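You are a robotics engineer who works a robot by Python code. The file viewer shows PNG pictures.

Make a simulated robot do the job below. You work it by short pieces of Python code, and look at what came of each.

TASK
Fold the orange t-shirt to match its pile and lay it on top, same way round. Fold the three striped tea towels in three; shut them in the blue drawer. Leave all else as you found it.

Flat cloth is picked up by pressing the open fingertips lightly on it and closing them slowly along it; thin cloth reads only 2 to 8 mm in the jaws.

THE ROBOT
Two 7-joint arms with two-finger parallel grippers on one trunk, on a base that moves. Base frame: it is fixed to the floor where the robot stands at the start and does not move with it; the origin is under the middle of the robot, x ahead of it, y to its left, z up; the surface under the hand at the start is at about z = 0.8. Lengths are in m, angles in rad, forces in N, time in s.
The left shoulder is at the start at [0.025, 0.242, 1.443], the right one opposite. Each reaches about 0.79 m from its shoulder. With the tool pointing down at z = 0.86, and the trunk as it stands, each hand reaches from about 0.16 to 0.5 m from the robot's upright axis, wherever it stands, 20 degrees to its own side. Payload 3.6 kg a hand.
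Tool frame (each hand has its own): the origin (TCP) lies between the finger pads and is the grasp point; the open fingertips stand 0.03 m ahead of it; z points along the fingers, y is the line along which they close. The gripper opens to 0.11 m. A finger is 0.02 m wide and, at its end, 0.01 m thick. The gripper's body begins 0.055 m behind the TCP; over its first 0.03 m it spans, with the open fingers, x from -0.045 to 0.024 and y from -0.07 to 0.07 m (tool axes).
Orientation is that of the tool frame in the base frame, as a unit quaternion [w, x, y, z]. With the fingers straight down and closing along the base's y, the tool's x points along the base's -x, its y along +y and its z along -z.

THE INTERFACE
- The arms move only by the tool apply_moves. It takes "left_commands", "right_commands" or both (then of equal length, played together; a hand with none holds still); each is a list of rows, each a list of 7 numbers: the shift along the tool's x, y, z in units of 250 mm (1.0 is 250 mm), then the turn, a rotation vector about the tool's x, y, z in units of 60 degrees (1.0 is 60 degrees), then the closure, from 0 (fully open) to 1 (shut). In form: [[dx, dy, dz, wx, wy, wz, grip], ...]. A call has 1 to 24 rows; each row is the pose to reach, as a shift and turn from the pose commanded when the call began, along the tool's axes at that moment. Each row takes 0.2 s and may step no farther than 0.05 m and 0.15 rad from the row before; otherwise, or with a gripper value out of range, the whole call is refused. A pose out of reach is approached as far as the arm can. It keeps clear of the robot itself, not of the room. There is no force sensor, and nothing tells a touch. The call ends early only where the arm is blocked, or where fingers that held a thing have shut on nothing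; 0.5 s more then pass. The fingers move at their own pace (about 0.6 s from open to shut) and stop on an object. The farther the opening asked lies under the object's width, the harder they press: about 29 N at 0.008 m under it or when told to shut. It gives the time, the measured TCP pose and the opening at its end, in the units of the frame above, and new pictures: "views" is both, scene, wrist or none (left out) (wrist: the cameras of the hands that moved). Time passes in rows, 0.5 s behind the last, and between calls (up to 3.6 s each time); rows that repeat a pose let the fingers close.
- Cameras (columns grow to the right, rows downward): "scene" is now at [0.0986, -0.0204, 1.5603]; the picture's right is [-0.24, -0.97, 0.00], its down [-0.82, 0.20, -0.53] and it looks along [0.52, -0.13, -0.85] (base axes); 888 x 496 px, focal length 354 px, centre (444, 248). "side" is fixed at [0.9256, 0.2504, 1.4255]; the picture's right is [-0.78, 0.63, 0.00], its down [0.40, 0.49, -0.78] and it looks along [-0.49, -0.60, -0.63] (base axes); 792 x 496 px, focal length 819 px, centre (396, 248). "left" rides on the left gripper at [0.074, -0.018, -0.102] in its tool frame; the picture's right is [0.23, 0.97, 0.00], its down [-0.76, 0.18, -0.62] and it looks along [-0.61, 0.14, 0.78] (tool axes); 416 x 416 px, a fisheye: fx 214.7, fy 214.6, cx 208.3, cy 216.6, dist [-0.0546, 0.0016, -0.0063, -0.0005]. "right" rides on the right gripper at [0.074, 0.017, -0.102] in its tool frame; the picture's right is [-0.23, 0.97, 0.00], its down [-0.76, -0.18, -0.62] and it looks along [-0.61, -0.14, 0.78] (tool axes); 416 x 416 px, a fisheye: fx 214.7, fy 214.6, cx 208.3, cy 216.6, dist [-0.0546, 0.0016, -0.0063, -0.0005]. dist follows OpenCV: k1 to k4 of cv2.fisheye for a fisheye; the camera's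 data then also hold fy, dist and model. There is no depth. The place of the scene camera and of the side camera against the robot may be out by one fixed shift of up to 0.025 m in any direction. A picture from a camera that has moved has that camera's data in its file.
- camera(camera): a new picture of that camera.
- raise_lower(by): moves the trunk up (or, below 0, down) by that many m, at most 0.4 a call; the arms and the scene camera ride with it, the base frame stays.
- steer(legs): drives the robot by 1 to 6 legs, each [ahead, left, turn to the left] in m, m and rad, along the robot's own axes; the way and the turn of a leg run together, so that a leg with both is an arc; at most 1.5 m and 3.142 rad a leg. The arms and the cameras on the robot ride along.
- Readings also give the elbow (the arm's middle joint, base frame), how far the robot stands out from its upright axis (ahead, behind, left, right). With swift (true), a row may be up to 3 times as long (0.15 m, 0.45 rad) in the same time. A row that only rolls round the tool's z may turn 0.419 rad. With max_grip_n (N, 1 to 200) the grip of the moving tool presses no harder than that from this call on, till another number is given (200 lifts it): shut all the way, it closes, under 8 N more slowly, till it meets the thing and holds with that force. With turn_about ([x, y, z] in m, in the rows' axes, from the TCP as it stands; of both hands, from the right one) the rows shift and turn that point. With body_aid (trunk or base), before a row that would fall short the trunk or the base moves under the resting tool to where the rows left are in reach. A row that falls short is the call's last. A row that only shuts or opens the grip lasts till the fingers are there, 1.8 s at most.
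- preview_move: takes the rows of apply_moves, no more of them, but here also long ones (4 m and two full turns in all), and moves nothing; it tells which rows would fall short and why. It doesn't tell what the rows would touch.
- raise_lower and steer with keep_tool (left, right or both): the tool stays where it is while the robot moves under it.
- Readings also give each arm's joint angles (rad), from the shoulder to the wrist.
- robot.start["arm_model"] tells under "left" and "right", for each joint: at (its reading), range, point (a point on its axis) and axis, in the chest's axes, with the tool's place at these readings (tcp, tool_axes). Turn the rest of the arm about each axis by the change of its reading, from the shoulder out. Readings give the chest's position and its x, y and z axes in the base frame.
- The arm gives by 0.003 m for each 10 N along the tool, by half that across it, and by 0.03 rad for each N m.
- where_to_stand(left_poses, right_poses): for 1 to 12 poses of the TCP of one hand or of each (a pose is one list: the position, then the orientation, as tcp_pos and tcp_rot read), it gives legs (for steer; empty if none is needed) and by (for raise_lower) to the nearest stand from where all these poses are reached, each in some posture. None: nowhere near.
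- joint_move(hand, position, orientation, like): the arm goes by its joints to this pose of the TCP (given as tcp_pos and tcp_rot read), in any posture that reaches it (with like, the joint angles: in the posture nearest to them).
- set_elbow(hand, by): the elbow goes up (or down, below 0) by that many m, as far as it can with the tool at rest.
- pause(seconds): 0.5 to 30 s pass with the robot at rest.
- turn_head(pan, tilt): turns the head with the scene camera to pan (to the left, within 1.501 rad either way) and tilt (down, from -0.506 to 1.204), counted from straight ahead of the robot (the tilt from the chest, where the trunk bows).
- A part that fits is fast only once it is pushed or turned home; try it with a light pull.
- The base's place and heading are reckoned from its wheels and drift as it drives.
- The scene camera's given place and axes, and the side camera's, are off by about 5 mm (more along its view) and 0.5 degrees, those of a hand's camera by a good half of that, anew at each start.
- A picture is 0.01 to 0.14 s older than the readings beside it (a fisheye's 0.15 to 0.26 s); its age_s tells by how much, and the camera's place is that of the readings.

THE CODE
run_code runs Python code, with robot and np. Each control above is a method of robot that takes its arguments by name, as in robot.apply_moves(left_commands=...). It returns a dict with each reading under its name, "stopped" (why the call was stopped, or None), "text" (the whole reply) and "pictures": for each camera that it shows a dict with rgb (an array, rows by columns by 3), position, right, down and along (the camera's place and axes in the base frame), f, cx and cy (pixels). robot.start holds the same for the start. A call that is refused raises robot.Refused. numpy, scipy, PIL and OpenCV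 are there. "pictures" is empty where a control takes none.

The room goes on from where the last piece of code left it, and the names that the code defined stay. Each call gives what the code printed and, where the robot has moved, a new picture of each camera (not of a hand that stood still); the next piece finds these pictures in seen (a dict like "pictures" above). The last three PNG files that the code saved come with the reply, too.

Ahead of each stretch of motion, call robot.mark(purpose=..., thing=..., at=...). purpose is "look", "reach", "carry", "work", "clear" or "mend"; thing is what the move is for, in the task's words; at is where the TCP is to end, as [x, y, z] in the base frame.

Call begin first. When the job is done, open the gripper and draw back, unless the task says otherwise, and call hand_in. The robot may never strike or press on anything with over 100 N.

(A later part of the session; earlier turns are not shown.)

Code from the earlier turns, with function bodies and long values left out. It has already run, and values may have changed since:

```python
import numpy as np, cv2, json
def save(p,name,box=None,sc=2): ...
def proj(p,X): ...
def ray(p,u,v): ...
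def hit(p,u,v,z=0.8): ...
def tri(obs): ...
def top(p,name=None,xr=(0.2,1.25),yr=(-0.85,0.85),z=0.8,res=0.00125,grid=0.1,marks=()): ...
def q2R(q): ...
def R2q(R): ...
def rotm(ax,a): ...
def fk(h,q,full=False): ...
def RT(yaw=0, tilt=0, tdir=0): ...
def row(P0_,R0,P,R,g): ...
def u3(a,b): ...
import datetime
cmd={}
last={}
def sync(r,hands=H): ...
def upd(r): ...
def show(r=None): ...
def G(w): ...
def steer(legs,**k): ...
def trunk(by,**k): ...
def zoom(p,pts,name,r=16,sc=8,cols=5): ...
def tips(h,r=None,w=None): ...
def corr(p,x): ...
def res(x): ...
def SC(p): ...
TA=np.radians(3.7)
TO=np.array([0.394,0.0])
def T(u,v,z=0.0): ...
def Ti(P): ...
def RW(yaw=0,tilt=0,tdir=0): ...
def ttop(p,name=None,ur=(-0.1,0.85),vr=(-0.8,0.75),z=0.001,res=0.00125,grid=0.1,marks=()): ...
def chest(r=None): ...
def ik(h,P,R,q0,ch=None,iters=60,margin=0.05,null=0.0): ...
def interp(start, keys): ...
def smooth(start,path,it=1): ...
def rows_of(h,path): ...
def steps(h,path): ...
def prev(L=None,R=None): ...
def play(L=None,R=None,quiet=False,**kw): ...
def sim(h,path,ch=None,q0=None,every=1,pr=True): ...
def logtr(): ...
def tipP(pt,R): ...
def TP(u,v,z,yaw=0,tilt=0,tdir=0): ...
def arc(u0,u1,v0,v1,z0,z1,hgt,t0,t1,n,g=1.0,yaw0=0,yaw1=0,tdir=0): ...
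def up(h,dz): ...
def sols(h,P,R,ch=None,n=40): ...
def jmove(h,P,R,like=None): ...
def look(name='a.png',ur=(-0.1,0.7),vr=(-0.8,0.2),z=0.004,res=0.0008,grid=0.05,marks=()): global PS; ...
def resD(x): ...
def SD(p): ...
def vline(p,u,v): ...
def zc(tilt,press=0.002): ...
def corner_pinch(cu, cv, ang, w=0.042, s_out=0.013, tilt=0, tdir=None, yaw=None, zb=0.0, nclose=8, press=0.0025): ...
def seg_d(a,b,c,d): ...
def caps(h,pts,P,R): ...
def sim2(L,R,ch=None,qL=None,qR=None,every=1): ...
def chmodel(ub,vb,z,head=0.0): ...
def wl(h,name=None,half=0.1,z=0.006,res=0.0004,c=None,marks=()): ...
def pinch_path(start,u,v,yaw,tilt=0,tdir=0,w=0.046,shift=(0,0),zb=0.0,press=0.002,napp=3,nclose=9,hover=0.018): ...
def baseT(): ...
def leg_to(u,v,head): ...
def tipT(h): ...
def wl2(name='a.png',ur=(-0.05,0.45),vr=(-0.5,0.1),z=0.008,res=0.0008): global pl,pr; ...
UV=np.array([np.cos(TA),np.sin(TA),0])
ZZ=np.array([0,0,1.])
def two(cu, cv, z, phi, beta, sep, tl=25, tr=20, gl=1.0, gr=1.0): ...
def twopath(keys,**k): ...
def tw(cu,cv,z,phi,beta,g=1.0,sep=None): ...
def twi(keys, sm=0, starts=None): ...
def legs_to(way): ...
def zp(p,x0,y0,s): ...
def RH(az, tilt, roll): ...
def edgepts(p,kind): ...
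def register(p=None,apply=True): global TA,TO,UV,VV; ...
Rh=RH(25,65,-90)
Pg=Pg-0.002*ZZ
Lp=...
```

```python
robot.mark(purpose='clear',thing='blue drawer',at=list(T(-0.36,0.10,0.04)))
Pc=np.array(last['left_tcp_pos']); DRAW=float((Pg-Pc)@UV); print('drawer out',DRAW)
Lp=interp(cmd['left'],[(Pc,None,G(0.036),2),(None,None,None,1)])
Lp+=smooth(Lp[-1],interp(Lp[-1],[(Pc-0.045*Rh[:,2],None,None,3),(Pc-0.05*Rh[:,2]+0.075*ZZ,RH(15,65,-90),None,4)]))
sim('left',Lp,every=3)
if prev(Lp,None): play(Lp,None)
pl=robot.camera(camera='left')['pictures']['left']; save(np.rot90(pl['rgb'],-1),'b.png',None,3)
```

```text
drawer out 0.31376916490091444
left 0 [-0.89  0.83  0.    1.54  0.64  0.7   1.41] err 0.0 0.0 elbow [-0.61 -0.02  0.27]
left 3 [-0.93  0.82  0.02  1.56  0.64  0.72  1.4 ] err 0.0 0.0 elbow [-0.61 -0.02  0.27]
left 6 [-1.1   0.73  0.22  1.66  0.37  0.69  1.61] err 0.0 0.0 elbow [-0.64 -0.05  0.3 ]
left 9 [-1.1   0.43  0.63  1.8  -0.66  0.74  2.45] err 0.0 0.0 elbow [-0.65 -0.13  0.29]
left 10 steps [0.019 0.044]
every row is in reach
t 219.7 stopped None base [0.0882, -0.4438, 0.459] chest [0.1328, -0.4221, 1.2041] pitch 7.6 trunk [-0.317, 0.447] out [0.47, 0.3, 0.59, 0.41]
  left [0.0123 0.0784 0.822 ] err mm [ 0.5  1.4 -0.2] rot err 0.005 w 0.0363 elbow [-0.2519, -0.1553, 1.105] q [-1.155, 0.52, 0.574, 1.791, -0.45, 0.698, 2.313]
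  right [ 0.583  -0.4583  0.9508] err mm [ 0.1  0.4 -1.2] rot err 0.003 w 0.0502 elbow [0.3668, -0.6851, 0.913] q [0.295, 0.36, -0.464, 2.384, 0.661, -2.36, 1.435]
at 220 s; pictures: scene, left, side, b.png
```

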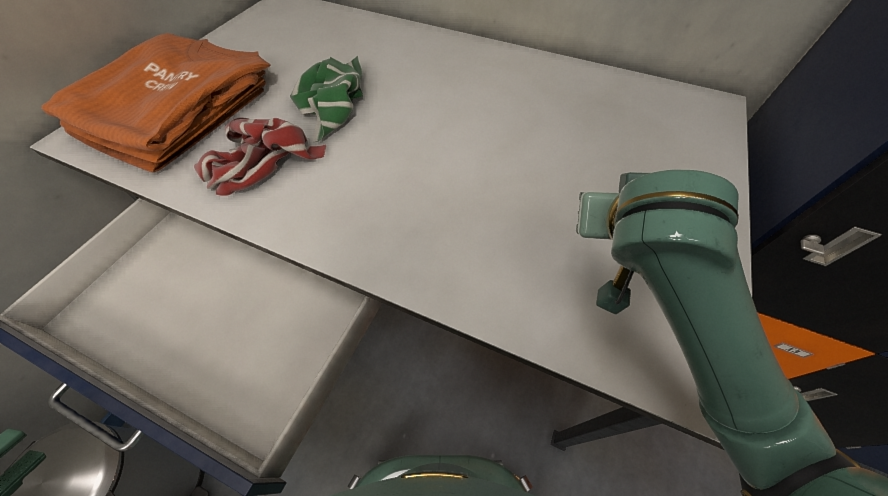

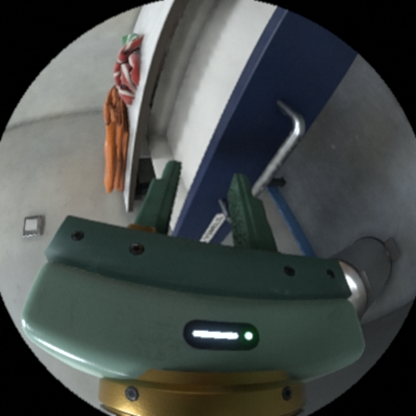

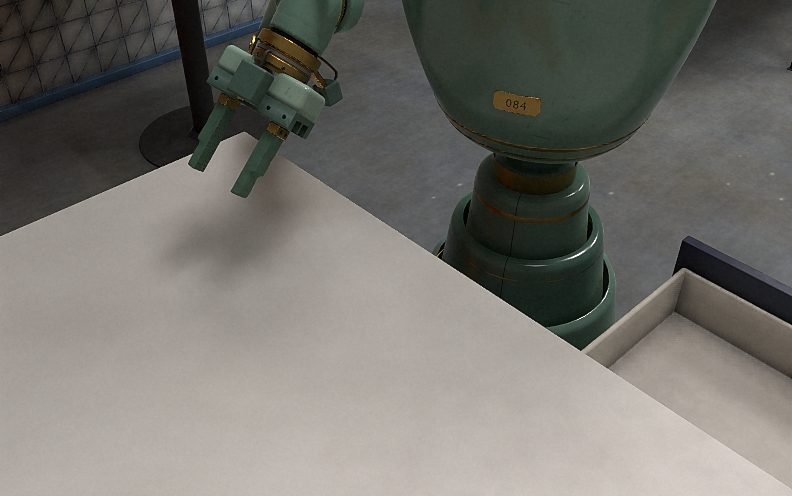

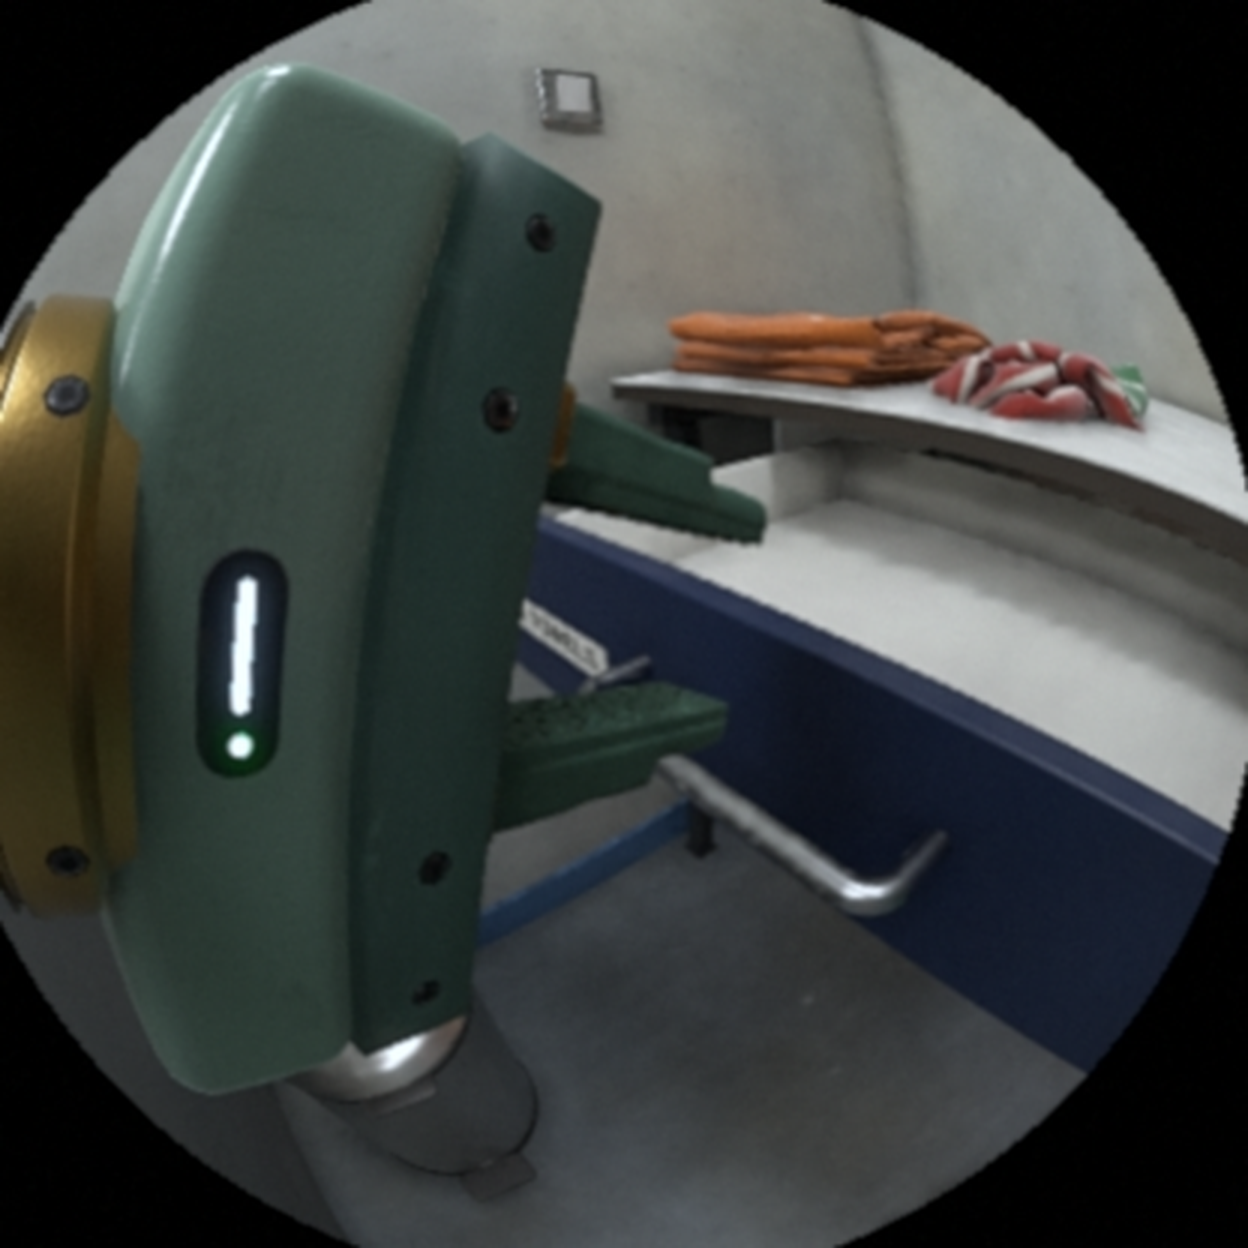

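```python
p=robot.camera(camera="scene")['pictures']['scene']
from PIL import Image
Image.fromarray(p['rgb']).resize((1776,992),Image.LANCZOS).save('/tmp/s.png')
p2=robot.camera(camera="side")['pictures']['side']
Image.fromarray(p2['rgb']).resize((1584,992),Image.LANCZOS).save('/tmp/d.png')
import inspect
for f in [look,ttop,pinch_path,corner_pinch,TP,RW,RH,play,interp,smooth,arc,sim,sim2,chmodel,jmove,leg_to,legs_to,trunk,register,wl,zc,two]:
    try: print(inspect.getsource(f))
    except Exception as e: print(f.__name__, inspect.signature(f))
print(TO,TA,baseT())
```

```text
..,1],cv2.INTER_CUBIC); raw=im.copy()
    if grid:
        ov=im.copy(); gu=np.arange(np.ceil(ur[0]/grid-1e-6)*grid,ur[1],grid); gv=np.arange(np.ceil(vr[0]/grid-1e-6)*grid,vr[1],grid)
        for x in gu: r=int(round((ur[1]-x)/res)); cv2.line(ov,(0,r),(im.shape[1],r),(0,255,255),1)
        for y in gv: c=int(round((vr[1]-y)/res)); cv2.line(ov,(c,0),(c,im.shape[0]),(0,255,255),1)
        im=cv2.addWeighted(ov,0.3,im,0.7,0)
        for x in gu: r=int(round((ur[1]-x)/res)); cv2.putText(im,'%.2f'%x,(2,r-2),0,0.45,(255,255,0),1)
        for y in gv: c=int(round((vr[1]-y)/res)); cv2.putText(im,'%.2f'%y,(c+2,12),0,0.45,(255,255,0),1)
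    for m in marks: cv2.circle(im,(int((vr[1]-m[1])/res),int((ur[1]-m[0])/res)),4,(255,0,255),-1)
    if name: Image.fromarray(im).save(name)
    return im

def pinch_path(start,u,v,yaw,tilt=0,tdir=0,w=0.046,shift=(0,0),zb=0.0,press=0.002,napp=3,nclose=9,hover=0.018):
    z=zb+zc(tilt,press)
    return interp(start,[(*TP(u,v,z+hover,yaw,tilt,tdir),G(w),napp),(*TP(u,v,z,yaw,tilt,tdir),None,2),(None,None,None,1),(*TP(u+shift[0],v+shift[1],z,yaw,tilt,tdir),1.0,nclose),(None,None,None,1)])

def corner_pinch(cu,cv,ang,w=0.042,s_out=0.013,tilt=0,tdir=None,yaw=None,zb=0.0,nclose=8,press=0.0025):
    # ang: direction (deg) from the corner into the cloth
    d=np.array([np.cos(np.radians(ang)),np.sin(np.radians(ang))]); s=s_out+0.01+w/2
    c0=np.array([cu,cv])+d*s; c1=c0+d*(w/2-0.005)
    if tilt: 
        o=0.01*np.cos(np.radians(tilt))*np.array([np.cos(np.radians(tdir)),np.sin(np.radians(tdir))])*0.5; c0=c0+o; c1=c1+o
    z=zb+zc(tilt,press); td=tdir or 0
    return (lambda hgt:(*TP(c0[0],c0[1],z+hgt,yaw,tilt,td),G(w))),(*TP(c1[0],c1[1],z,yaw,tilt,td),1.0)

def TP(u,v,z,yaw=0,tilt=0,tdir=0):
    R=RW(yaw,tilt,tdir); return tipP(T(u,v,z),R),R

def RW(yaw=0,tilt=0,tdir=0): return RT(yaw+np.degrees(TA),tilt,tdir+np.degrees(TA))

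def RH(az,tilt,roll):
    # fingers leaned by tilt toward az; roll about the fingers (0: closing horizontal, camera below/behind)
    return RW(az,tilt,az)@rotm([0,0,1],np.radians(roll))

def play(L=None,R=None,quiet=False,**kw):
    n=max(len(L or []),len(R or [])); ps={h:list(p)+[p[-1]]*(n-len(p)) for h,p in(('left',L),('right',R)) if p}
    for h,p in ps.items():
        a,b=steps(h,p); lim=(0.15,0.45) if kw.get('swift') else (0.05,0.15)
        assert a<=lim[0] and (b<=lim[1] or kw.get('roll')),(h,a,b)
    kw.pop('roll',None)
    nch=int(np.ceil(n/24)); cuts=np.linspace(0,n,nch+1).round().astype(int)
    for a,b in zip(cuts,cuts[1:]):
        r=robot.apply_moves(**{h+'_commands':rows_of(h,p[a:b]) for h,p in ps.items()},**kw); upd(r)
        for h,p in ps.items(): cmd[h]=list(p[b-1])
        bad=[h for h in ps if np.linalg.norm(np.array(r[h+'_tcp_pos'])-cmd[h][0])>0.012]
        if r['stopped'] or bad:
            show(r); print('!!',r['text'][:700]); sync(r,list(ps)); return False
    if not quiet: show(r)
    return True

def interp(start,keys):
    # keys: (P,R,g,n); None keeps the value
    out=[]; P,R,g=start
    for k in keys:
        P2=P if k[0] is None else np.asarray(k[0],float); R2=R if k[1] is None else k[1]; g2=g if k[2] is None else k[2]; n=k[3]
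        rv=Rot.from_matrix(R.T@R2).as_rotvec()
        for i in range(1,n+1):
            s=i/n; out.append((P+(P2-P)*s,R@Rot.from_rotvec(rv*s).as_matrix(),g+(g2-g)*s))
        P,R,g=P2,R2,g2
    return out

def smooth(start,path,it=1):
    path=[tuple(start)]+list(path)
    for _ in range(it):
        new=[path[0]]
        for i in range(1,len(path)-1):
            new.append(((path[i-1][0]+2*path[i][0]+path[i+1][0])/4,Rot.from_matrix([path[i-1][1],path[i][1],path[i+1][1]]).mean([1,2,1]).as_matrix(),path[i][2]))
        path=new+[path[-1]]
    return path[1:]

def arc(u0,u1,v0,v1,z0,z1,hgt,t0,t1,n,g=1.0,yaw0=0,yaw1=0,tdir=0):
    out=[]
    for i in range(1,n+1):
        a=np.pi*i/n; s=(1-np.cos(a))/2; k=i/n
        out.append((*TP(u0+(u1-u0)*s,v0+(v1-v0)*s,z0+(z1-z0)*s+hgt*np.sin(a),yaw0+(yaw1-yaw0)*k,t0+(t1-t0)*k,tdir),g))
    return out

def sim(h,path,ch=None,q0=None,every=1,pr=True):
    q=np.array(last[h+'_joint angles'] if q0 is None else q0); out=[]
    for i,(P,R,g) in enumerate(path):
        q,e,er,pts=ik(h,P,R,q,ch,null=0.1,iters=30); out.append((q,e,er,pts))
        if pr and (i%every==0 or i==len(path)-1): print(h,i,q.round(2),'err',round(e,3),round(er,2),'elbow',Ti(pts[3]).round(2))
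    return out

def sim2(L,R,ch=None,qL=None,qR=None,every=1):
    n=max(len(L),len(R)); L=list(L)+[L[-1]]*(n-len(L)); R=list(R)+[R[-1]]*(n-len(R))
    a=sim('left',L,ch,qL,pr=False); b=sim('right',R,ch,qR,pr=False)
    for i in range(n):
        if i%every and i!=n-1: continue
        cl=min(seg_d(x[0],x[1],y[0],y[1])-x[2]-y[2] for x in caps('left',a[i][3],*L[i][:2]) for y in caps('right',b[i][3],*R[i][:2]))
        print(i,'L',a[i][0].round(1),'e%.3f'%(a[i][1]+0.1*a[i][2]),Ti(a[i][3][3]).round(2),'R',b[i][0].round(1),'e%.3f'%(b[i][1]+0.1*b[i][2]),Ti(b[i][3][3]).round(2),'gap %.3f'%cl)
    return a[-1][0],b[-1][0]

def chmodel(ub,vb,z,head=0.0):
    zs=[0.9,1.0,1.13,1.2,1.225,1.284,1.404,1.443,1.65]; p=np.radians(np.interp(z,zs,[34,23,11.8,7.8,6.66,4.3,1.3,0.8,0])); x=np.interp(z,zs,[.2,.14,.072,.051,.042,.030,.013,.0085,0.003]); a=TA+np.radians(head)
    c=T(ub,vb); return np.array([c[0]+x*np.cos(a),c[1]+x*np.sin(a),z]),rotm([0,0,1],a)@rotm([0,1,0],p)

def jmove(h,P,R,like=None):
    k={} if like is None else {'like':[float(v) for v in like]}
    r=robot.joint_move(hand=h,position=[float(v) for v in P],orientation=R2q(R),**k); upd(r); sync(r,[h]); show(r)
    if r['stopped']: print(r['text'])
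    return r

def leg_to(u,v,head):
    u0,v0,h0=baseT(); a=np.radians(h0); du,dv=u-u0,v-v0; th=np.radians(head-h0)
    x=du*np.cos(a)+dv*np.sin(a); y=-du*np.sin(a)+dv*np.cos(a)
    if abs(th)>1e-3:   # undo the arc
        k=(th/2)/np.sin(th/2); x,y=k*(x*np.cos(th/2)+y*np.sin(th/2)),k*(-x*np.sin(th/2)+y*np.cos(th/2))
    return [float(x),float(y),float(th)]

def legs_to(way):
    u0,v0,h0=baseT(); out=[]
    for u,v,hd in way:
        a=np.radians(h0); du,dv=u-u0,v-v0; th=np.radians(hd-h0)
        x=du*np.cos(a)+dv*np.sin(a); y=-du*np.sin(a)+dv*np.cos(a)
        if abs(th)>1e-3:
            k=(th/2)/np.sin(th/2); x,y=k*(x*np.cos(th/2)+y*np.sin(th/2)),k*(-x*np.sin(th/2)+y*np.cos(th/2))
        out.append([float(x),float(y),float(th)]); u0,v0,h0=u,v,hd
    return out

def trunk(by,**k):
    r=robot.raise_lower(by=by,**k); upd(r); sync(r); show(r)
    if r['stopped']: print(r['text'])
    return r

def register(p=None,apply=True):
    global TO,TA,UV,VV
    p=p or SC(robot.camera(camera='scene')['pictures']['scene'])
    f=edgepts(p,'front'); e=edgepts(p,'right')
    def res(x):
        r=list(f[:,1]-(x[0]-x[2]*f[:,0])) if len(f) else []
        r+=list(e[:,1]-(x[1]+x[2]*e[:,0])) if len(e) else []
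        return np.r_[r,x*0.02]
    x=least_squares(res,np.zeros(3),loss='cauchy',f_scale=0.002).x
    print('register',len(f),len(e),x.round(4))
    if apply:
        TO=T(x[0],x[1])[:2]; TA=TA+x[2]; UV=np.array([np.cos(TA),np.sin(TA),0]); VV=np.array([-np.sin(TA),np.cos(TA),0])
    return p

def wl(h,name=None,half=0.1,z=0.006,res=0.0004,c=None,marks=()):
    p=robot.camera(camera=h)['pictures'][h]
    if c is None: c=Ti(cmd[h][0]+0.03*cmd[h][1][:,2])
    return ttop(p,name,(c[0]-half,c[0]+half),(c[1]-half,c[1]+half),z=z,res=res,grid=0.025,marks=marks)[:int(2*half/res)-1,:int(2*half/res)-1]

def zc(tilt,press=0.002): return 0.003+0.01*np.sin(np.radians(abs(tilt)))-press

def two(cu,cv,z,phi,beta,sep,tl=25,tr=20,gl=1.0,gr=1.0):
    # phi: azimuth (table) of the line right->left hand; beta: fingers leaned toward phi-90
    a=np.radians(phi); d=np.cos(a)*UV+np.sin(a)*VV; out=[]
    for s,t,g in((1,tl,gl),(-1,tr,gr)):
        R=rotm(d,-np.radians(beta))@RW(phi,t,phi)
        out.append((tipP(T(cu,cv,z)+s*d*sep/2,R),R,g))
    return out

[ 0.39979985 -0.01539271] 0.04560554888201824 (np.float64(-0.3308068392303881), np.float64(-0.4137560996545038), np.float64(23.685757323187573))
at 220 s; pictures: s.png, d.png
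```

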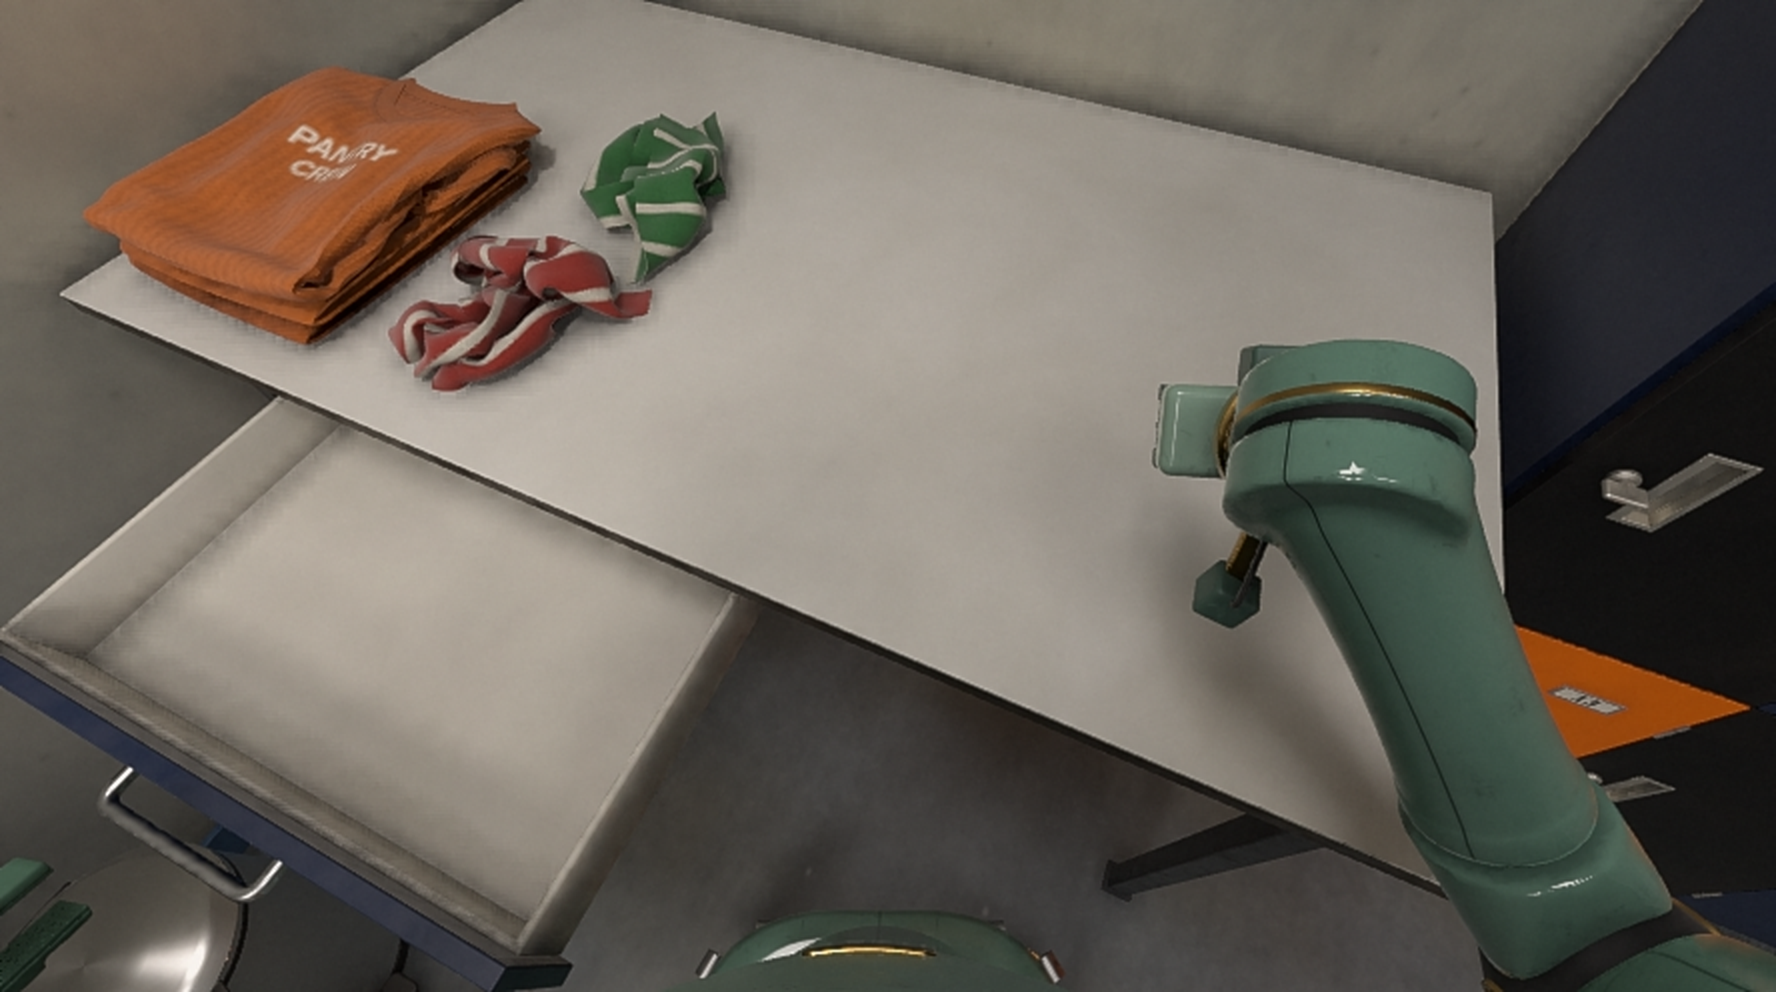

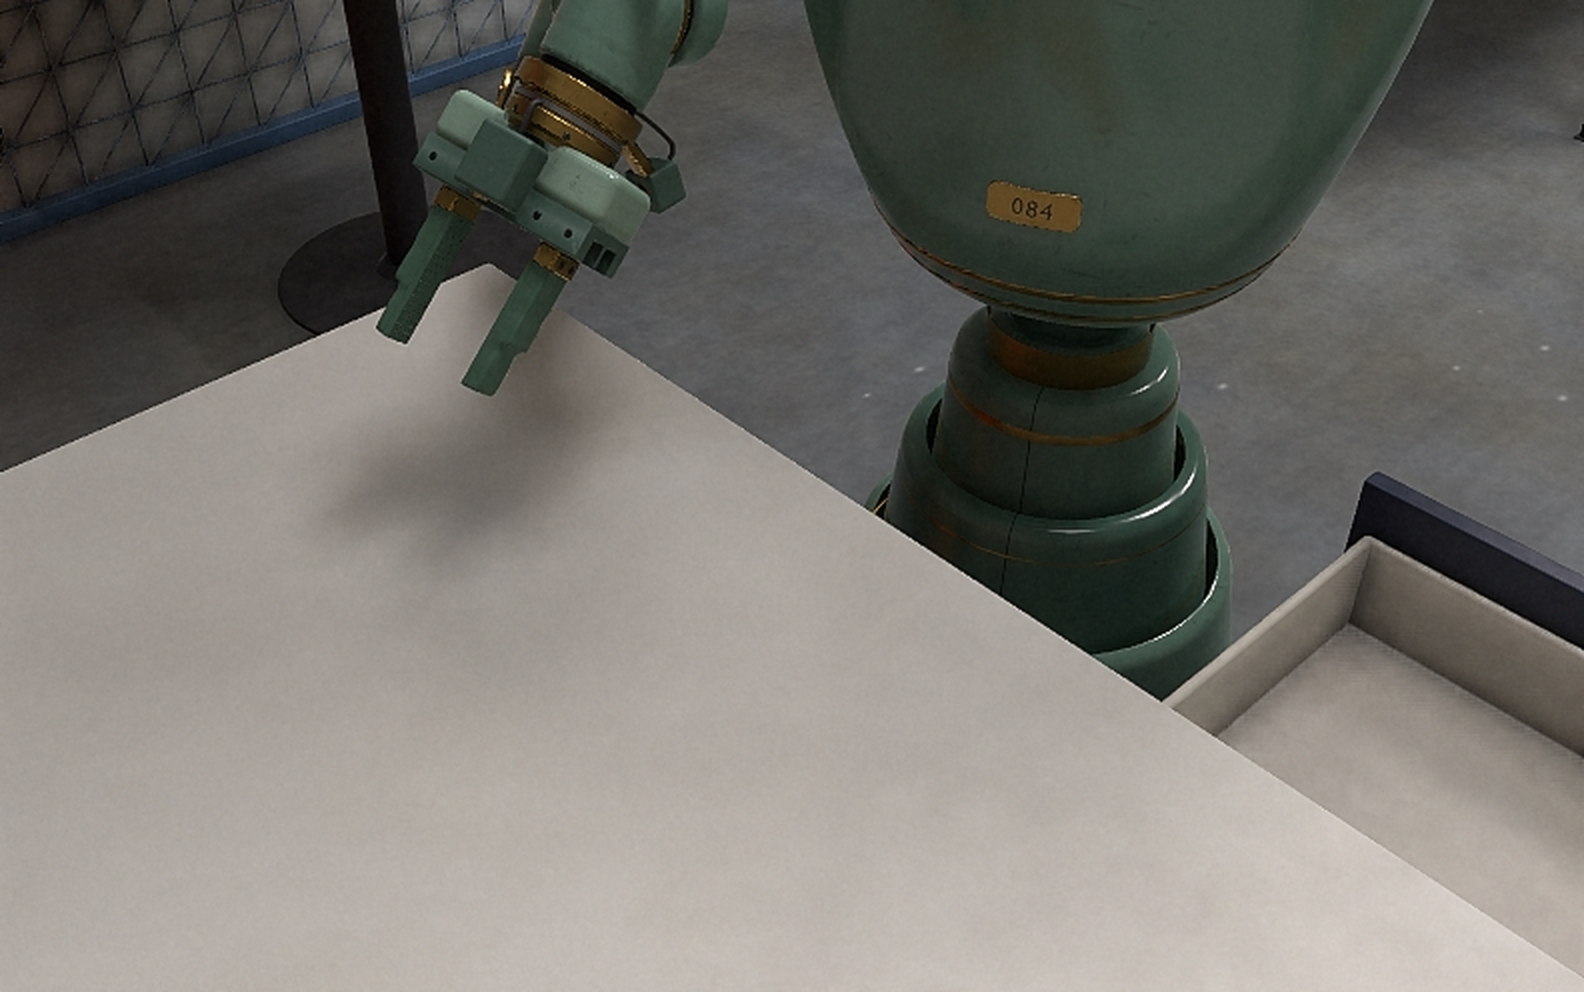

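```python
im=Image.fromarray(p['rgb']).crop((180,45,380,205)).resize((1400,1120),Image.BICUBIC); im.save('/tmp/z.png')
ps=SC(p)
ttop(ps,'/tmp/t.png',(0.0,0.62),(0.0,0.42),z=0.02,res=0.0006,grid=0.05)
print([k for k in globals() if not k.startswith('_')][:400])
```

```text
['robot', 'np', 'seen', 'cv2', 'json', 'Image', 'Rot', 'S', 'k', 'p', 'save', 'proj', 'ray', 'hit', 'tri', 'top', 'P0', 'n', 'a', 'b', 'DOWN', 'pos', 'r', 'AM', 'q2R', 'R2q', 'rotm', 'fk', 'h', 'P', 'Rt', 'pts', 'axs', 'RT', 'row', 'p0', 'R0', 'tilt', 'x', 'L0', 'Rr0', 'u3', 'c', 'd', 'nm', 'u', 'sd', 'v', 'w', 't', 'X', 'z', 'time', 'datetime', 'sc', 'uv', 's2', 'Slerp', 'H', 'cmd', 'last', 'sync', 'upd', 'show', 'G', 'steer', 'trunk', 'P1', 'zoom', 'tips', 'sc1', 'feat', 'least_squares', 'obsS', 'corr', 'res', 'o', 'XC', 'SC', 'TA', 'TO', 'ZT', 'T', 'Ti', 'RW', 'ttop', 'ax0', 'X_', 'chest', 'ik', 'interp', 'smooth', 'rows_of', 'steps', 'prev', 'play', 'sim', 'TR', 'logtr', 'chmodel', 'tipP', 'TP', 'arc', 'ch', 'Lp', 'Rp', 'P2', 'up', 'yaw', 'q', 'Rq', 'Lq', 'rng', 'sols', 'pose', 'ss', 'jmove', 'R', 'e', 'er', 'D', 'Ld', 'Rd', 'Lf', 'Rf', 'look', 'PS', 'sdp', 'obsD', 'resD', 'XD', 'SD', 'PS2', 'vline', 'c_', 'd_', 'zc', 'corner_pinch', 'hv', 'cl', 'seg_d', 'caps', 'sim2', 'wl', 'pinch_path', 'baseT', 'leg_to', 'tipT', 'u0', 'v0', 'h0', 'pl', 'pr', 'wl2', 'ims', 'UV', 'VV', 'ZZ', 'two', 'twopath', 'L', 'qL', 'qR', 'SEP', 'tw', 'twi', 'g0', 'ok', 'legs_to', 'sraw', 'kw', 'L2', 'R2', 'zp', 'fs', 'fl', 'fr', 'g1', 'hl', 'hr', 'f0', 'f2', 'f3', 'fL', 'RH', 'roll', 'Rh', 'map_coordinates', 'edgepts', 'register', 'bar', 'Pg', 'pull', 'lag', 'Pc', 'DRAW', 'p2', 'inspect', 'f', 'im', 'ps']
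at 220 s; pictures: z.png, t.png
```

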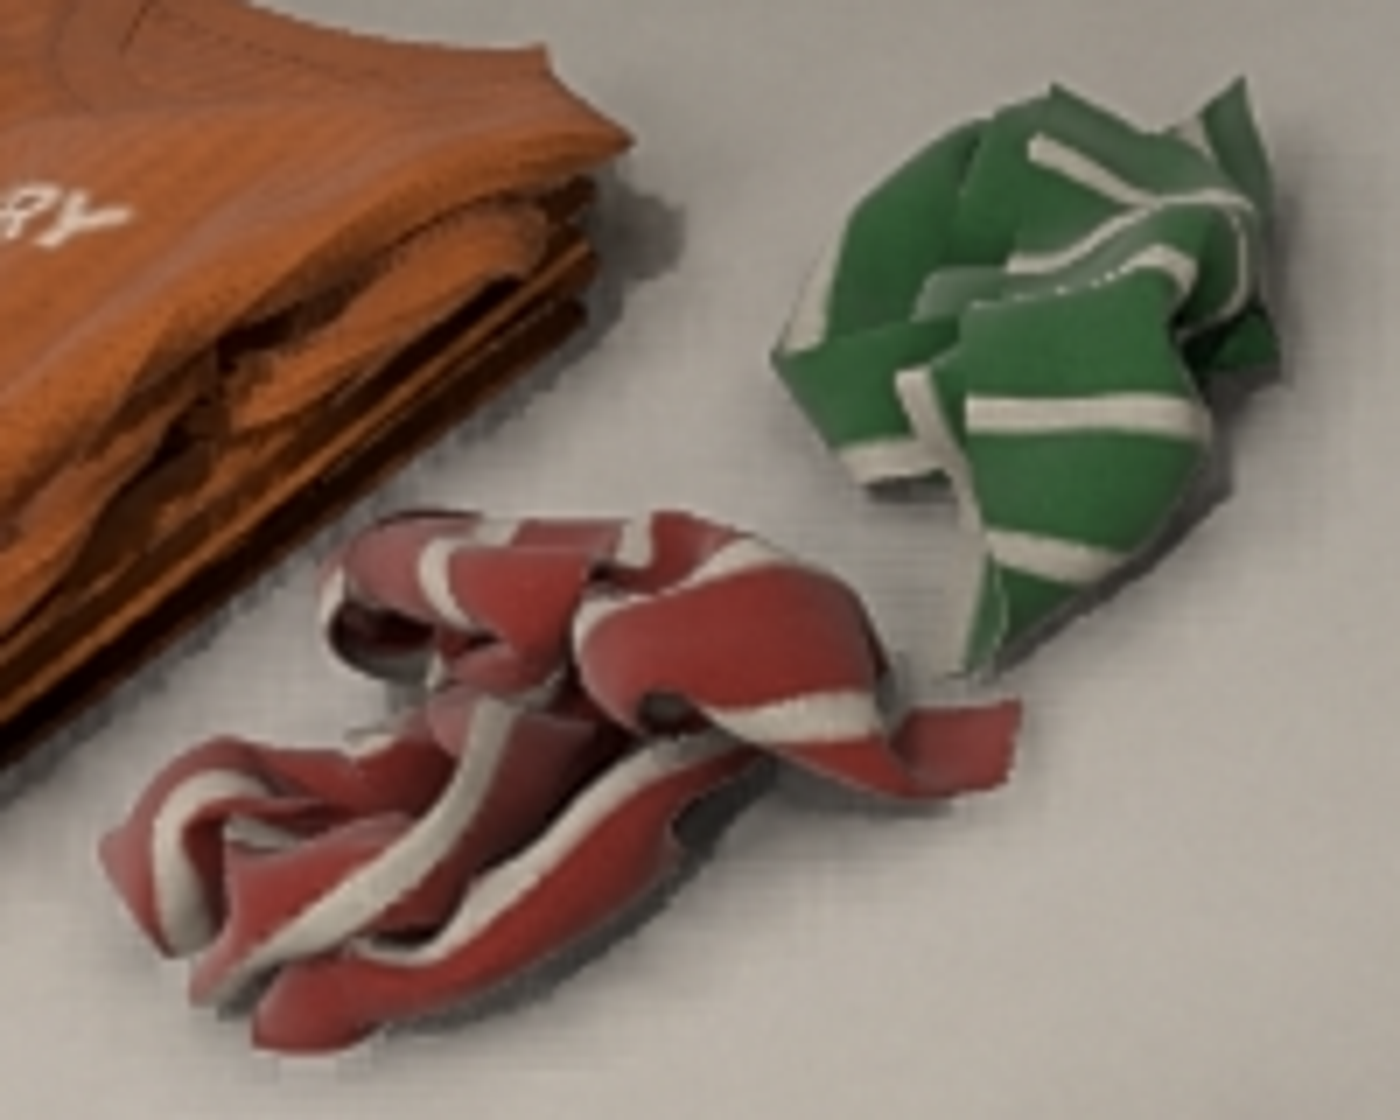

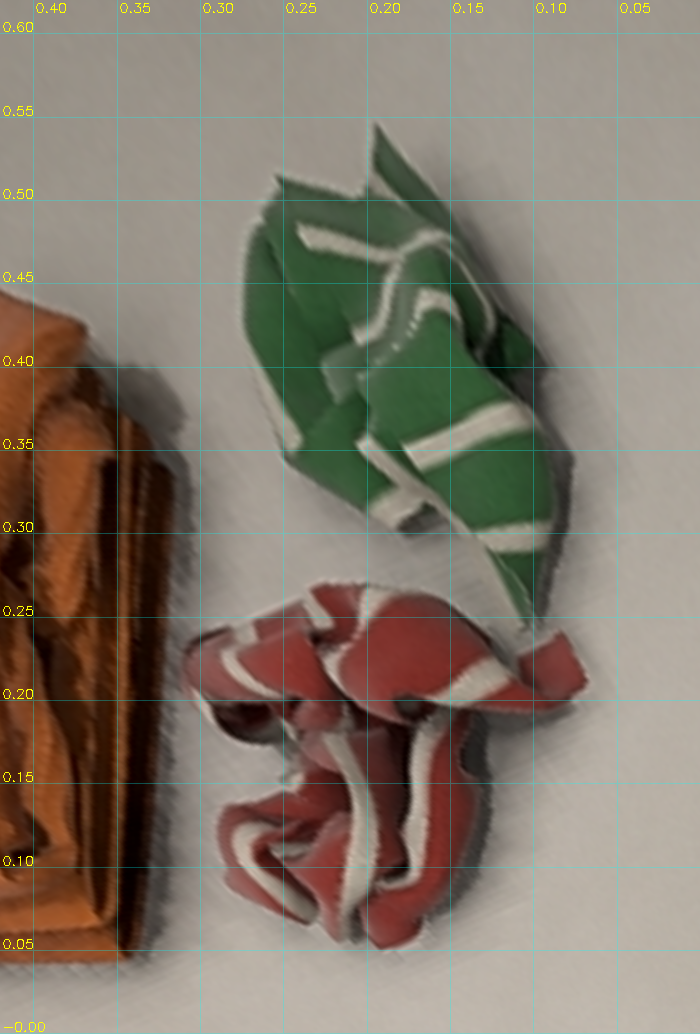

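```python
st=robot.start['pictures']; print(st.keys())
Image.fromarray(st['scene']['rgb']).resize((1776,992),Image.LANCZOS).save('/tmp/s0.png')
ims=[st[k]['rgb'] for k in st if k in('left','right')]
if ims: Image.fromarray(np.hstack(ims)).resize((1664,832),Image.LANCZOS).save('/tmp/w0.png')
import os; print(sorted(os.listdir('/tmp'))[:100]); print(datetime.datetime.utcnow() if hasattr(datetime,'datetime') else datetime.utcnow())
```

```text
dict_keys(['scene', 'right', 'left', 'side'])
['d.png', 's.png', 's0.png', 't.png', 'w0.png', 'z.png']
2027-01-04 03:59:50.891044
at 220 s; pictures: s0.png, w0.png
```

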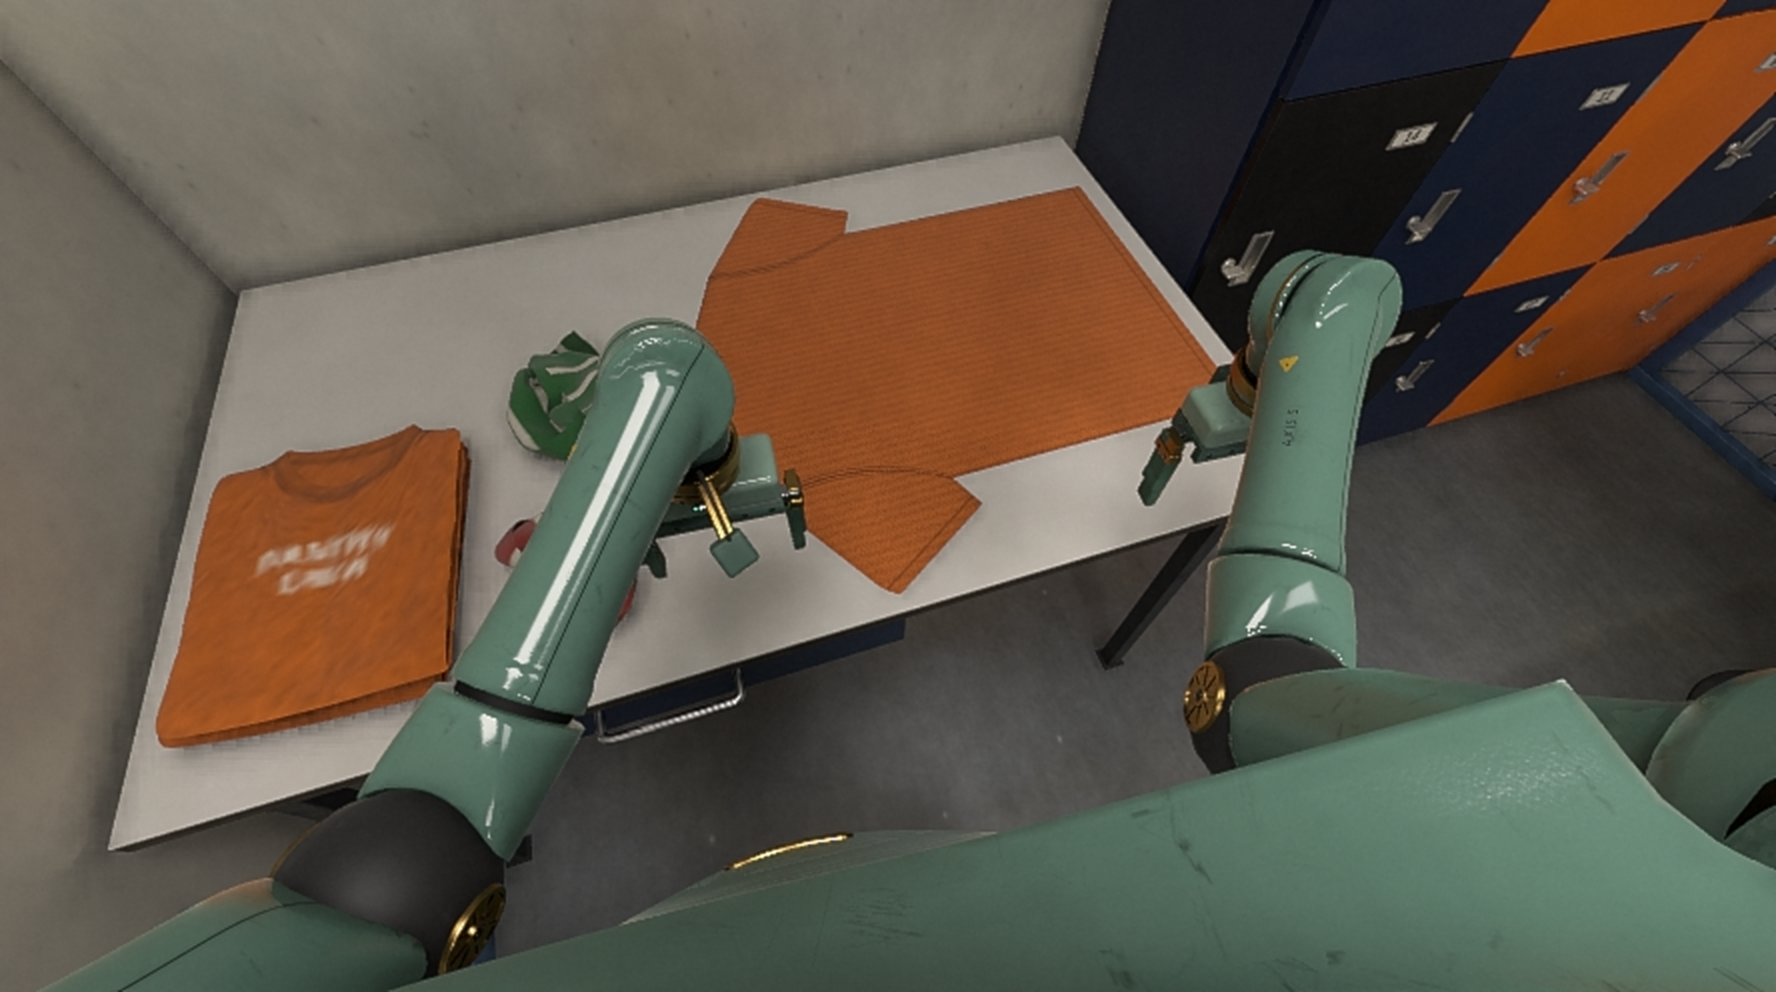

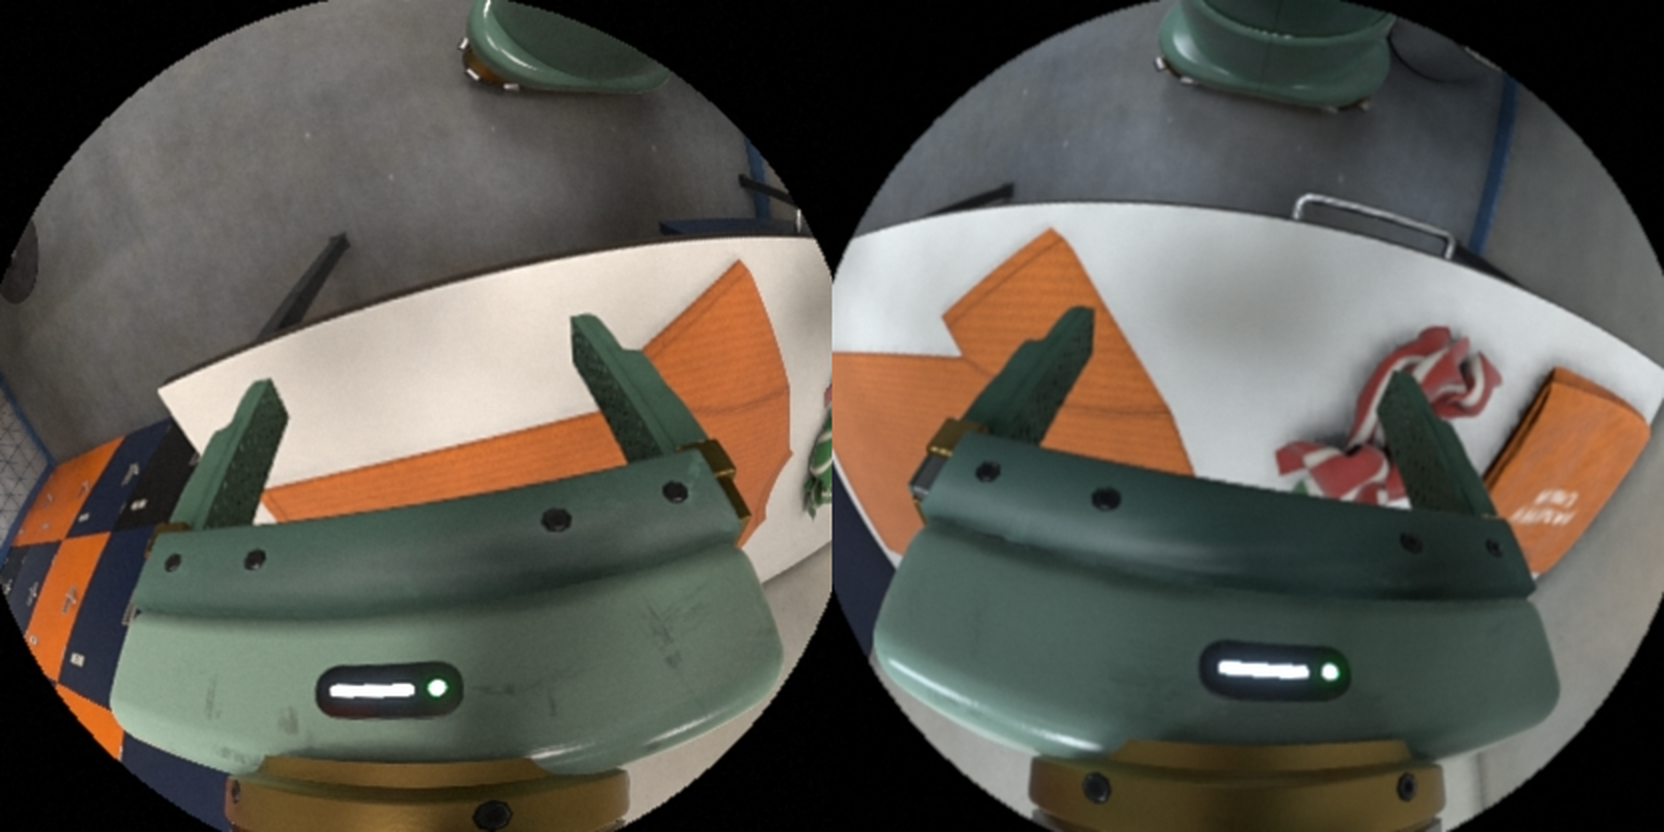

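```python
def rebase(P,R,frm,to):
    # pose P,R meant for the robot at stand 'frm' (u,v,head) -> same pose relative to the robot at stand 'to'
    Rz=rotm([0,0,1],np.radians(to[2]-frm[2])); a=T(frm[0],frm[1]); b=T(to[0],to[1])
    return b+Rz@(P-a),Rz@R
WS=(-0.25,-0.40,0.0)
chW=chmodel(*WS[:2],1.204,WS[2])
Ph,Rh0=TP(0.215,0.06,0.13,0,15,0)
for q,pts in sols('left',Ph,Rh0,chW,n=25): print(q.round(2),Ti(pts[3]).round(2))
P1,R1=rebase(Ph,Rh0,WS,baseT()); print(Ti(P1))
path=interp(cmd['left'],[(cmd['left'][0]+np.array([0,0,0.04]),None,None,2),(P1,R1,G(0.05),12)])
_=sim('left',path)
```

```text
[ 0.4   0.84  0.12  1.85  1.75 -2.34  1.01] [-0.1   0.08  0.21]
[-0.81  1.76  0.66  1.85  1.81 -1.21  0.8 ] [-0.11  0.14  0.43]
[ 1.09 -0.21  1.09  1.85  1.38  2.52  0.87] [ 0.08 -0.2   0.23]
[ 1.05 -0.19  1.04  1.85  0.35 -2.6  -0.16] [ 0.08 -0.19  0.22]
[ 0.41  1.15 -0.15  1.85  1.74 -1.91  0.93] [-0.12  0.12  0.28]
[ 1.05 -0.19  1.04  1.85  0.34 -2.59 -0.17] [ 0.08 -0.19  0.22]
[ 0.4   1.14 -0.13  1.85 -2.64  1.92  2.83] [-0.12  0.12  0.28]
[ 0.4   1.13 -0.13  1.85 -2.65  1.93  2.83] [-0.12  0.12  0.28]
[ 1.19 -0.25  1.19  1.85  0.03 -2.37 -0.46] [ 0.09 -0.21  0.26]
[ 1.29 -0.28  1.31  1.85 -0.17 -2.22 -0.63] [ 0.1  -0.22  0.29]
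[-0.48  2.33 -0.13  1.85  2.18 -0.48  0.41] [-0.04  0.07  0.56]
[ 0.39  1.05 -0.05  1.85  1.74 -2.04  0.95] [-0.11  0.11  0.26]
[ 1.22 -0.26  1.23  1.85 -0.04 -2.32 -0.52] [ 0.1  -0.21  0.27]
[ 1.4  -0.31  1.43  1.85 -0.35 -2.06 -0.79] [ 0.11 -0.22  0.31]
[ 0.42  0.74  0.18  1.85  1.76 -2.49  1.04] [-0.09  0.06  0.19]
[-0.86  1.75  0.73  1.85  1.81 -1.23  0.8 ] [-0.11  0.15  0.42]
[ 1.07 -0.2   1.06  1.85  0.3  -2.57 -0.21] [ 0.08 -0.19  0.23]
[ 2.14 -0.1   2.25  1.85  1.29  1.05  1.17] [ 0.11 -0.17  0.52]
[-0.09687906  0.19117533  0.15897777]
left 0 [-1.09  0.37  0.71  1.86 -0.83  0.78  2.6 ] err 0.0 0.0 elbow [-0.66 -0.15  0.29]
left 1 [-1.09  0.32  0.79  1.92 -0.95  0.82  2.72] err 0.0 0.0 elbow [-0.66 -0.16  0.28]
left 2 [-1.05  0.35  0.83  1.98 -1.19  0.83  2.87] err 0.0 0.0 elbow [-0.65 -0.15  0.28]
left 3 [-1.1   0.48  0.82  2.03 -1.23  0.73  2.95] err 0.001 0.01 elbow [-0.65 -0.11  0.29]
left 4 [-1.1   0.63  0.83  2.08 -1.28  0.63  2.95] err 0.026 0.15 elbow [-0.65 -0.07  0.3 ]
left 5 [-0.45  0.25  1.04  2.1  -2.28  1.68  2.91] err 0.0 0.0 elbow [-0.54 -0.13  0.15]
left 6 [-0.35  0.31  1.    2.12 -2.46  1.82  2.84] err 0.0 0.0 elbow [-0.52 -0.1   0.14]
left 7 [-0.29  0.4   0.92  2.12 -2.57  1.9   2.82] err 0.0 0.0 elbow [-0.51 -0.07  0.14]
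left 8 [-0.25  0.51  0.82  2.11 -2.64  1.93  2.82] err 0.0 0.0 elbow [-0.51 -0.04  0.15]
left 9 [-0.2   0.64  0.7   2.09 -2.68  1.95  2.83] err 0.0 0.0 elbow [-0.5  -0.    0.17]
left 10 [-0.12  0.78  0.57  2.05 -2.69  1.95  2.84] err 0.0 0.0 elbow [-0.48  0.03  0.19]
left 11 [-0.02  0.91  0.4   1.99 -2.69  1.95  2.85] err 0.0 0.0 elbow [-0.47  0.07  0.22]
left 12 [ 0.15  1.03  0.18  1.93 -2.68  1.95  2.84] err 0.0 0.0 elbow [-0.45  0.1   0.25]
left 13 [ 0.4   1.12 -0.12  1.85 -2.66  1.94  2.81] err 0.0 0.0 elbow [-0.42  0.12  0.28]
at 220 s; pictures: none, as the robot has not moved
```

```python
def jpath(h,q0,q1,n=12,ch=None):
    c,C=ch or chest()
    for s in np.linspace(0,1,n+1):
        q=np.array(q0)*(1-s)+np.array(q1)*s; p_,R_,pts,axs=fk(h,q,True); Pw=C@p_+c; Rw=C@R_
        print(round(s,2),'tip',Ti(Pw+0.03*Rw[:,2]).round(2),'cam',Ti(Pw+Rw@np.array([0.074,0,-0.102])).round(2),'elbow',Ti(C@pts[3]+c).round(2))
q1=ik('left',P1,R1,[0.4,1.1,-0.1,1.85,1.74,-1.95,0.93])[0]; print(q1.round(2))
jpath('left',last['left_joint angles'],q1)
```

```text
[ 0.4   1.11 -0.11  1.85  1.74 -1.96  0.94]
0.0 tip [-0.36  0.12  0.01] cam [-0.45  0.02  0.07] elbow [-0.66 -0.11  0.3 ]
0.08 tip [-0.31  0.16  0.  ] cam [-0.4   0.04  0.05] elbow [-0.64 -0.09  0.28]
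0.17 tip [-0.27  0.19 -0.  ] cam [-0.35  0.07  0.04] elbow [-0.62 -0.07  0.25]
0.25 tip [-0.24  0.22 -0.  ] cam [-0.31  0.09  0.03] elbow [-0.6  -0.05  0.23]
0.33 tip [-0.2   0.23 -0.01] cam [-0.27  0.1   0.03] elbow [-0.58 -0.03  0.22]
0.42 tip [-0.17  0.24 -0.01] cam [-0.23  0.11  0.04] elbow [-0.55 -0.    0.21]
0.5 tip [-0.14  0.24 -0.  ] cam [-0.2   0.12  0.05] elbow [-0.53  0.02  0.21]
0.58 tip [-0.11  0.24  0.01] cam [-0.18  0.12  0.07] elbow [-0.51  0.04  0.21]
0.67 tip [-0.09  0.23  0.02] cam [-0.17  0.12  0.09] elbow [-0.48  0.06  0.21]
0.75 tip [-0.08  0.22  0.04] cam [-0.17  0.12  0.12] elbow [-0.46  0.07  0.22]
0.83 tip [-0.08  0.2   0.07] cam [-0.17  0.13  0.16] elbow [-0.44  0.09  0.24]
0.92 tip [-0.08  0.2   0.1 ] cam [-0.18  0.14  0.2 ] elbow [-0.43  0.1   0.25]
1.0 tip [-0.09  0.19  0.13] cam [-0.19  0.15  0.24] elbow [-0.42  0.12  0.27]
at 220 s; pictures: none, as the robot has not moved
```

```python
robot.mark(purpose="reach",thing="corner of the red striped tea towel",at=[float(x) for x in Ph])
play(L=interp(cmd['left'],[(cmd['left'][0]+np.array([0.015,0,0.07]),None,G(0.05),2)]),quiet=True)
jmove('left',P1,R1,like=q1)
steer([leg_to(*WS)]); PS=register(); print(baseT(),tipT('left'),tipT('right'))
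save(PS,'/tmp/s.png')
pl=robot.camera(camera='left')['pictures']['left']; save(pl,'/tmp/l.png',None,2.5)
ttop(pl,'/tmp/t.png',(0.05,0.35),(-0.03,0.3),z=0.015,res=0.0004,grid=0.025)
```

```text
t 223.9 stopped None base [0.0882, -0.4438, 0.459] chest [0.1331, -0.4221, 1.2037] pitch 7.6 trunk [-0.317, 0.447] out [0.48, 0.3, 0.6, 0.41]
  left [0.2945 0.1704 0.9589] err mm [0. 0. 0.] rot err 0.0 w 0.0502 elbow [-0.0259, 0.0859, 1.0861] q [0.412, 1.161, -0.162, 1.857, 1.742, -1.895, 0.934]
  right [ 0.5831 -0.4582  0.9508] err mm [ 0.2  0.5 -1.2] rot err 0.003 w 0.0502 elbow [0.3671, -0.685, 0.9129] q [0.297, 0.358, -0.463, 2.386, 0.663, -2.363, 1.435]
t 225.7 stopped None base [0.1675, -0.4239, 0.055] chest [0.2182, -0.4226, 1.2037] pitch 7.6 trunk [-0.317, 0.446] out [0.48, 0.3, 0.6, 0.41]
  left [0.599  0.0592 0.9588] err mm [0. 0. 0.] rot err 0.0 w 0.0502 elbow [0.271, 0.1069, 1.0862] q [0.412, 1.161, -0.162, 1.857, 1.742, -1.894, 0.935]
  right [ 0.6184 -0.6323  0.9514] err mm [0. 0. 0.] rot err 0.0 w 0.0502 elbow [0.3309, -0.7558, 0.913] q [0.297, 0.358, -0.463, 2.386, 0.665, -2.363, 1.435]
register 18 21 [-0.0113  0.0009  0.0141]
(np.float64(-0.24491981524895567), np.float64(-0.3949952857962894), np.float64(-0.26791497242344414)) [0.22236558 0.0616392  0.12981624] [ 0.21230084 -0.63802439  0.1301406 ]
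at 226 s; pictures: scene, right, left, side, s.png, l.png, t.png
```

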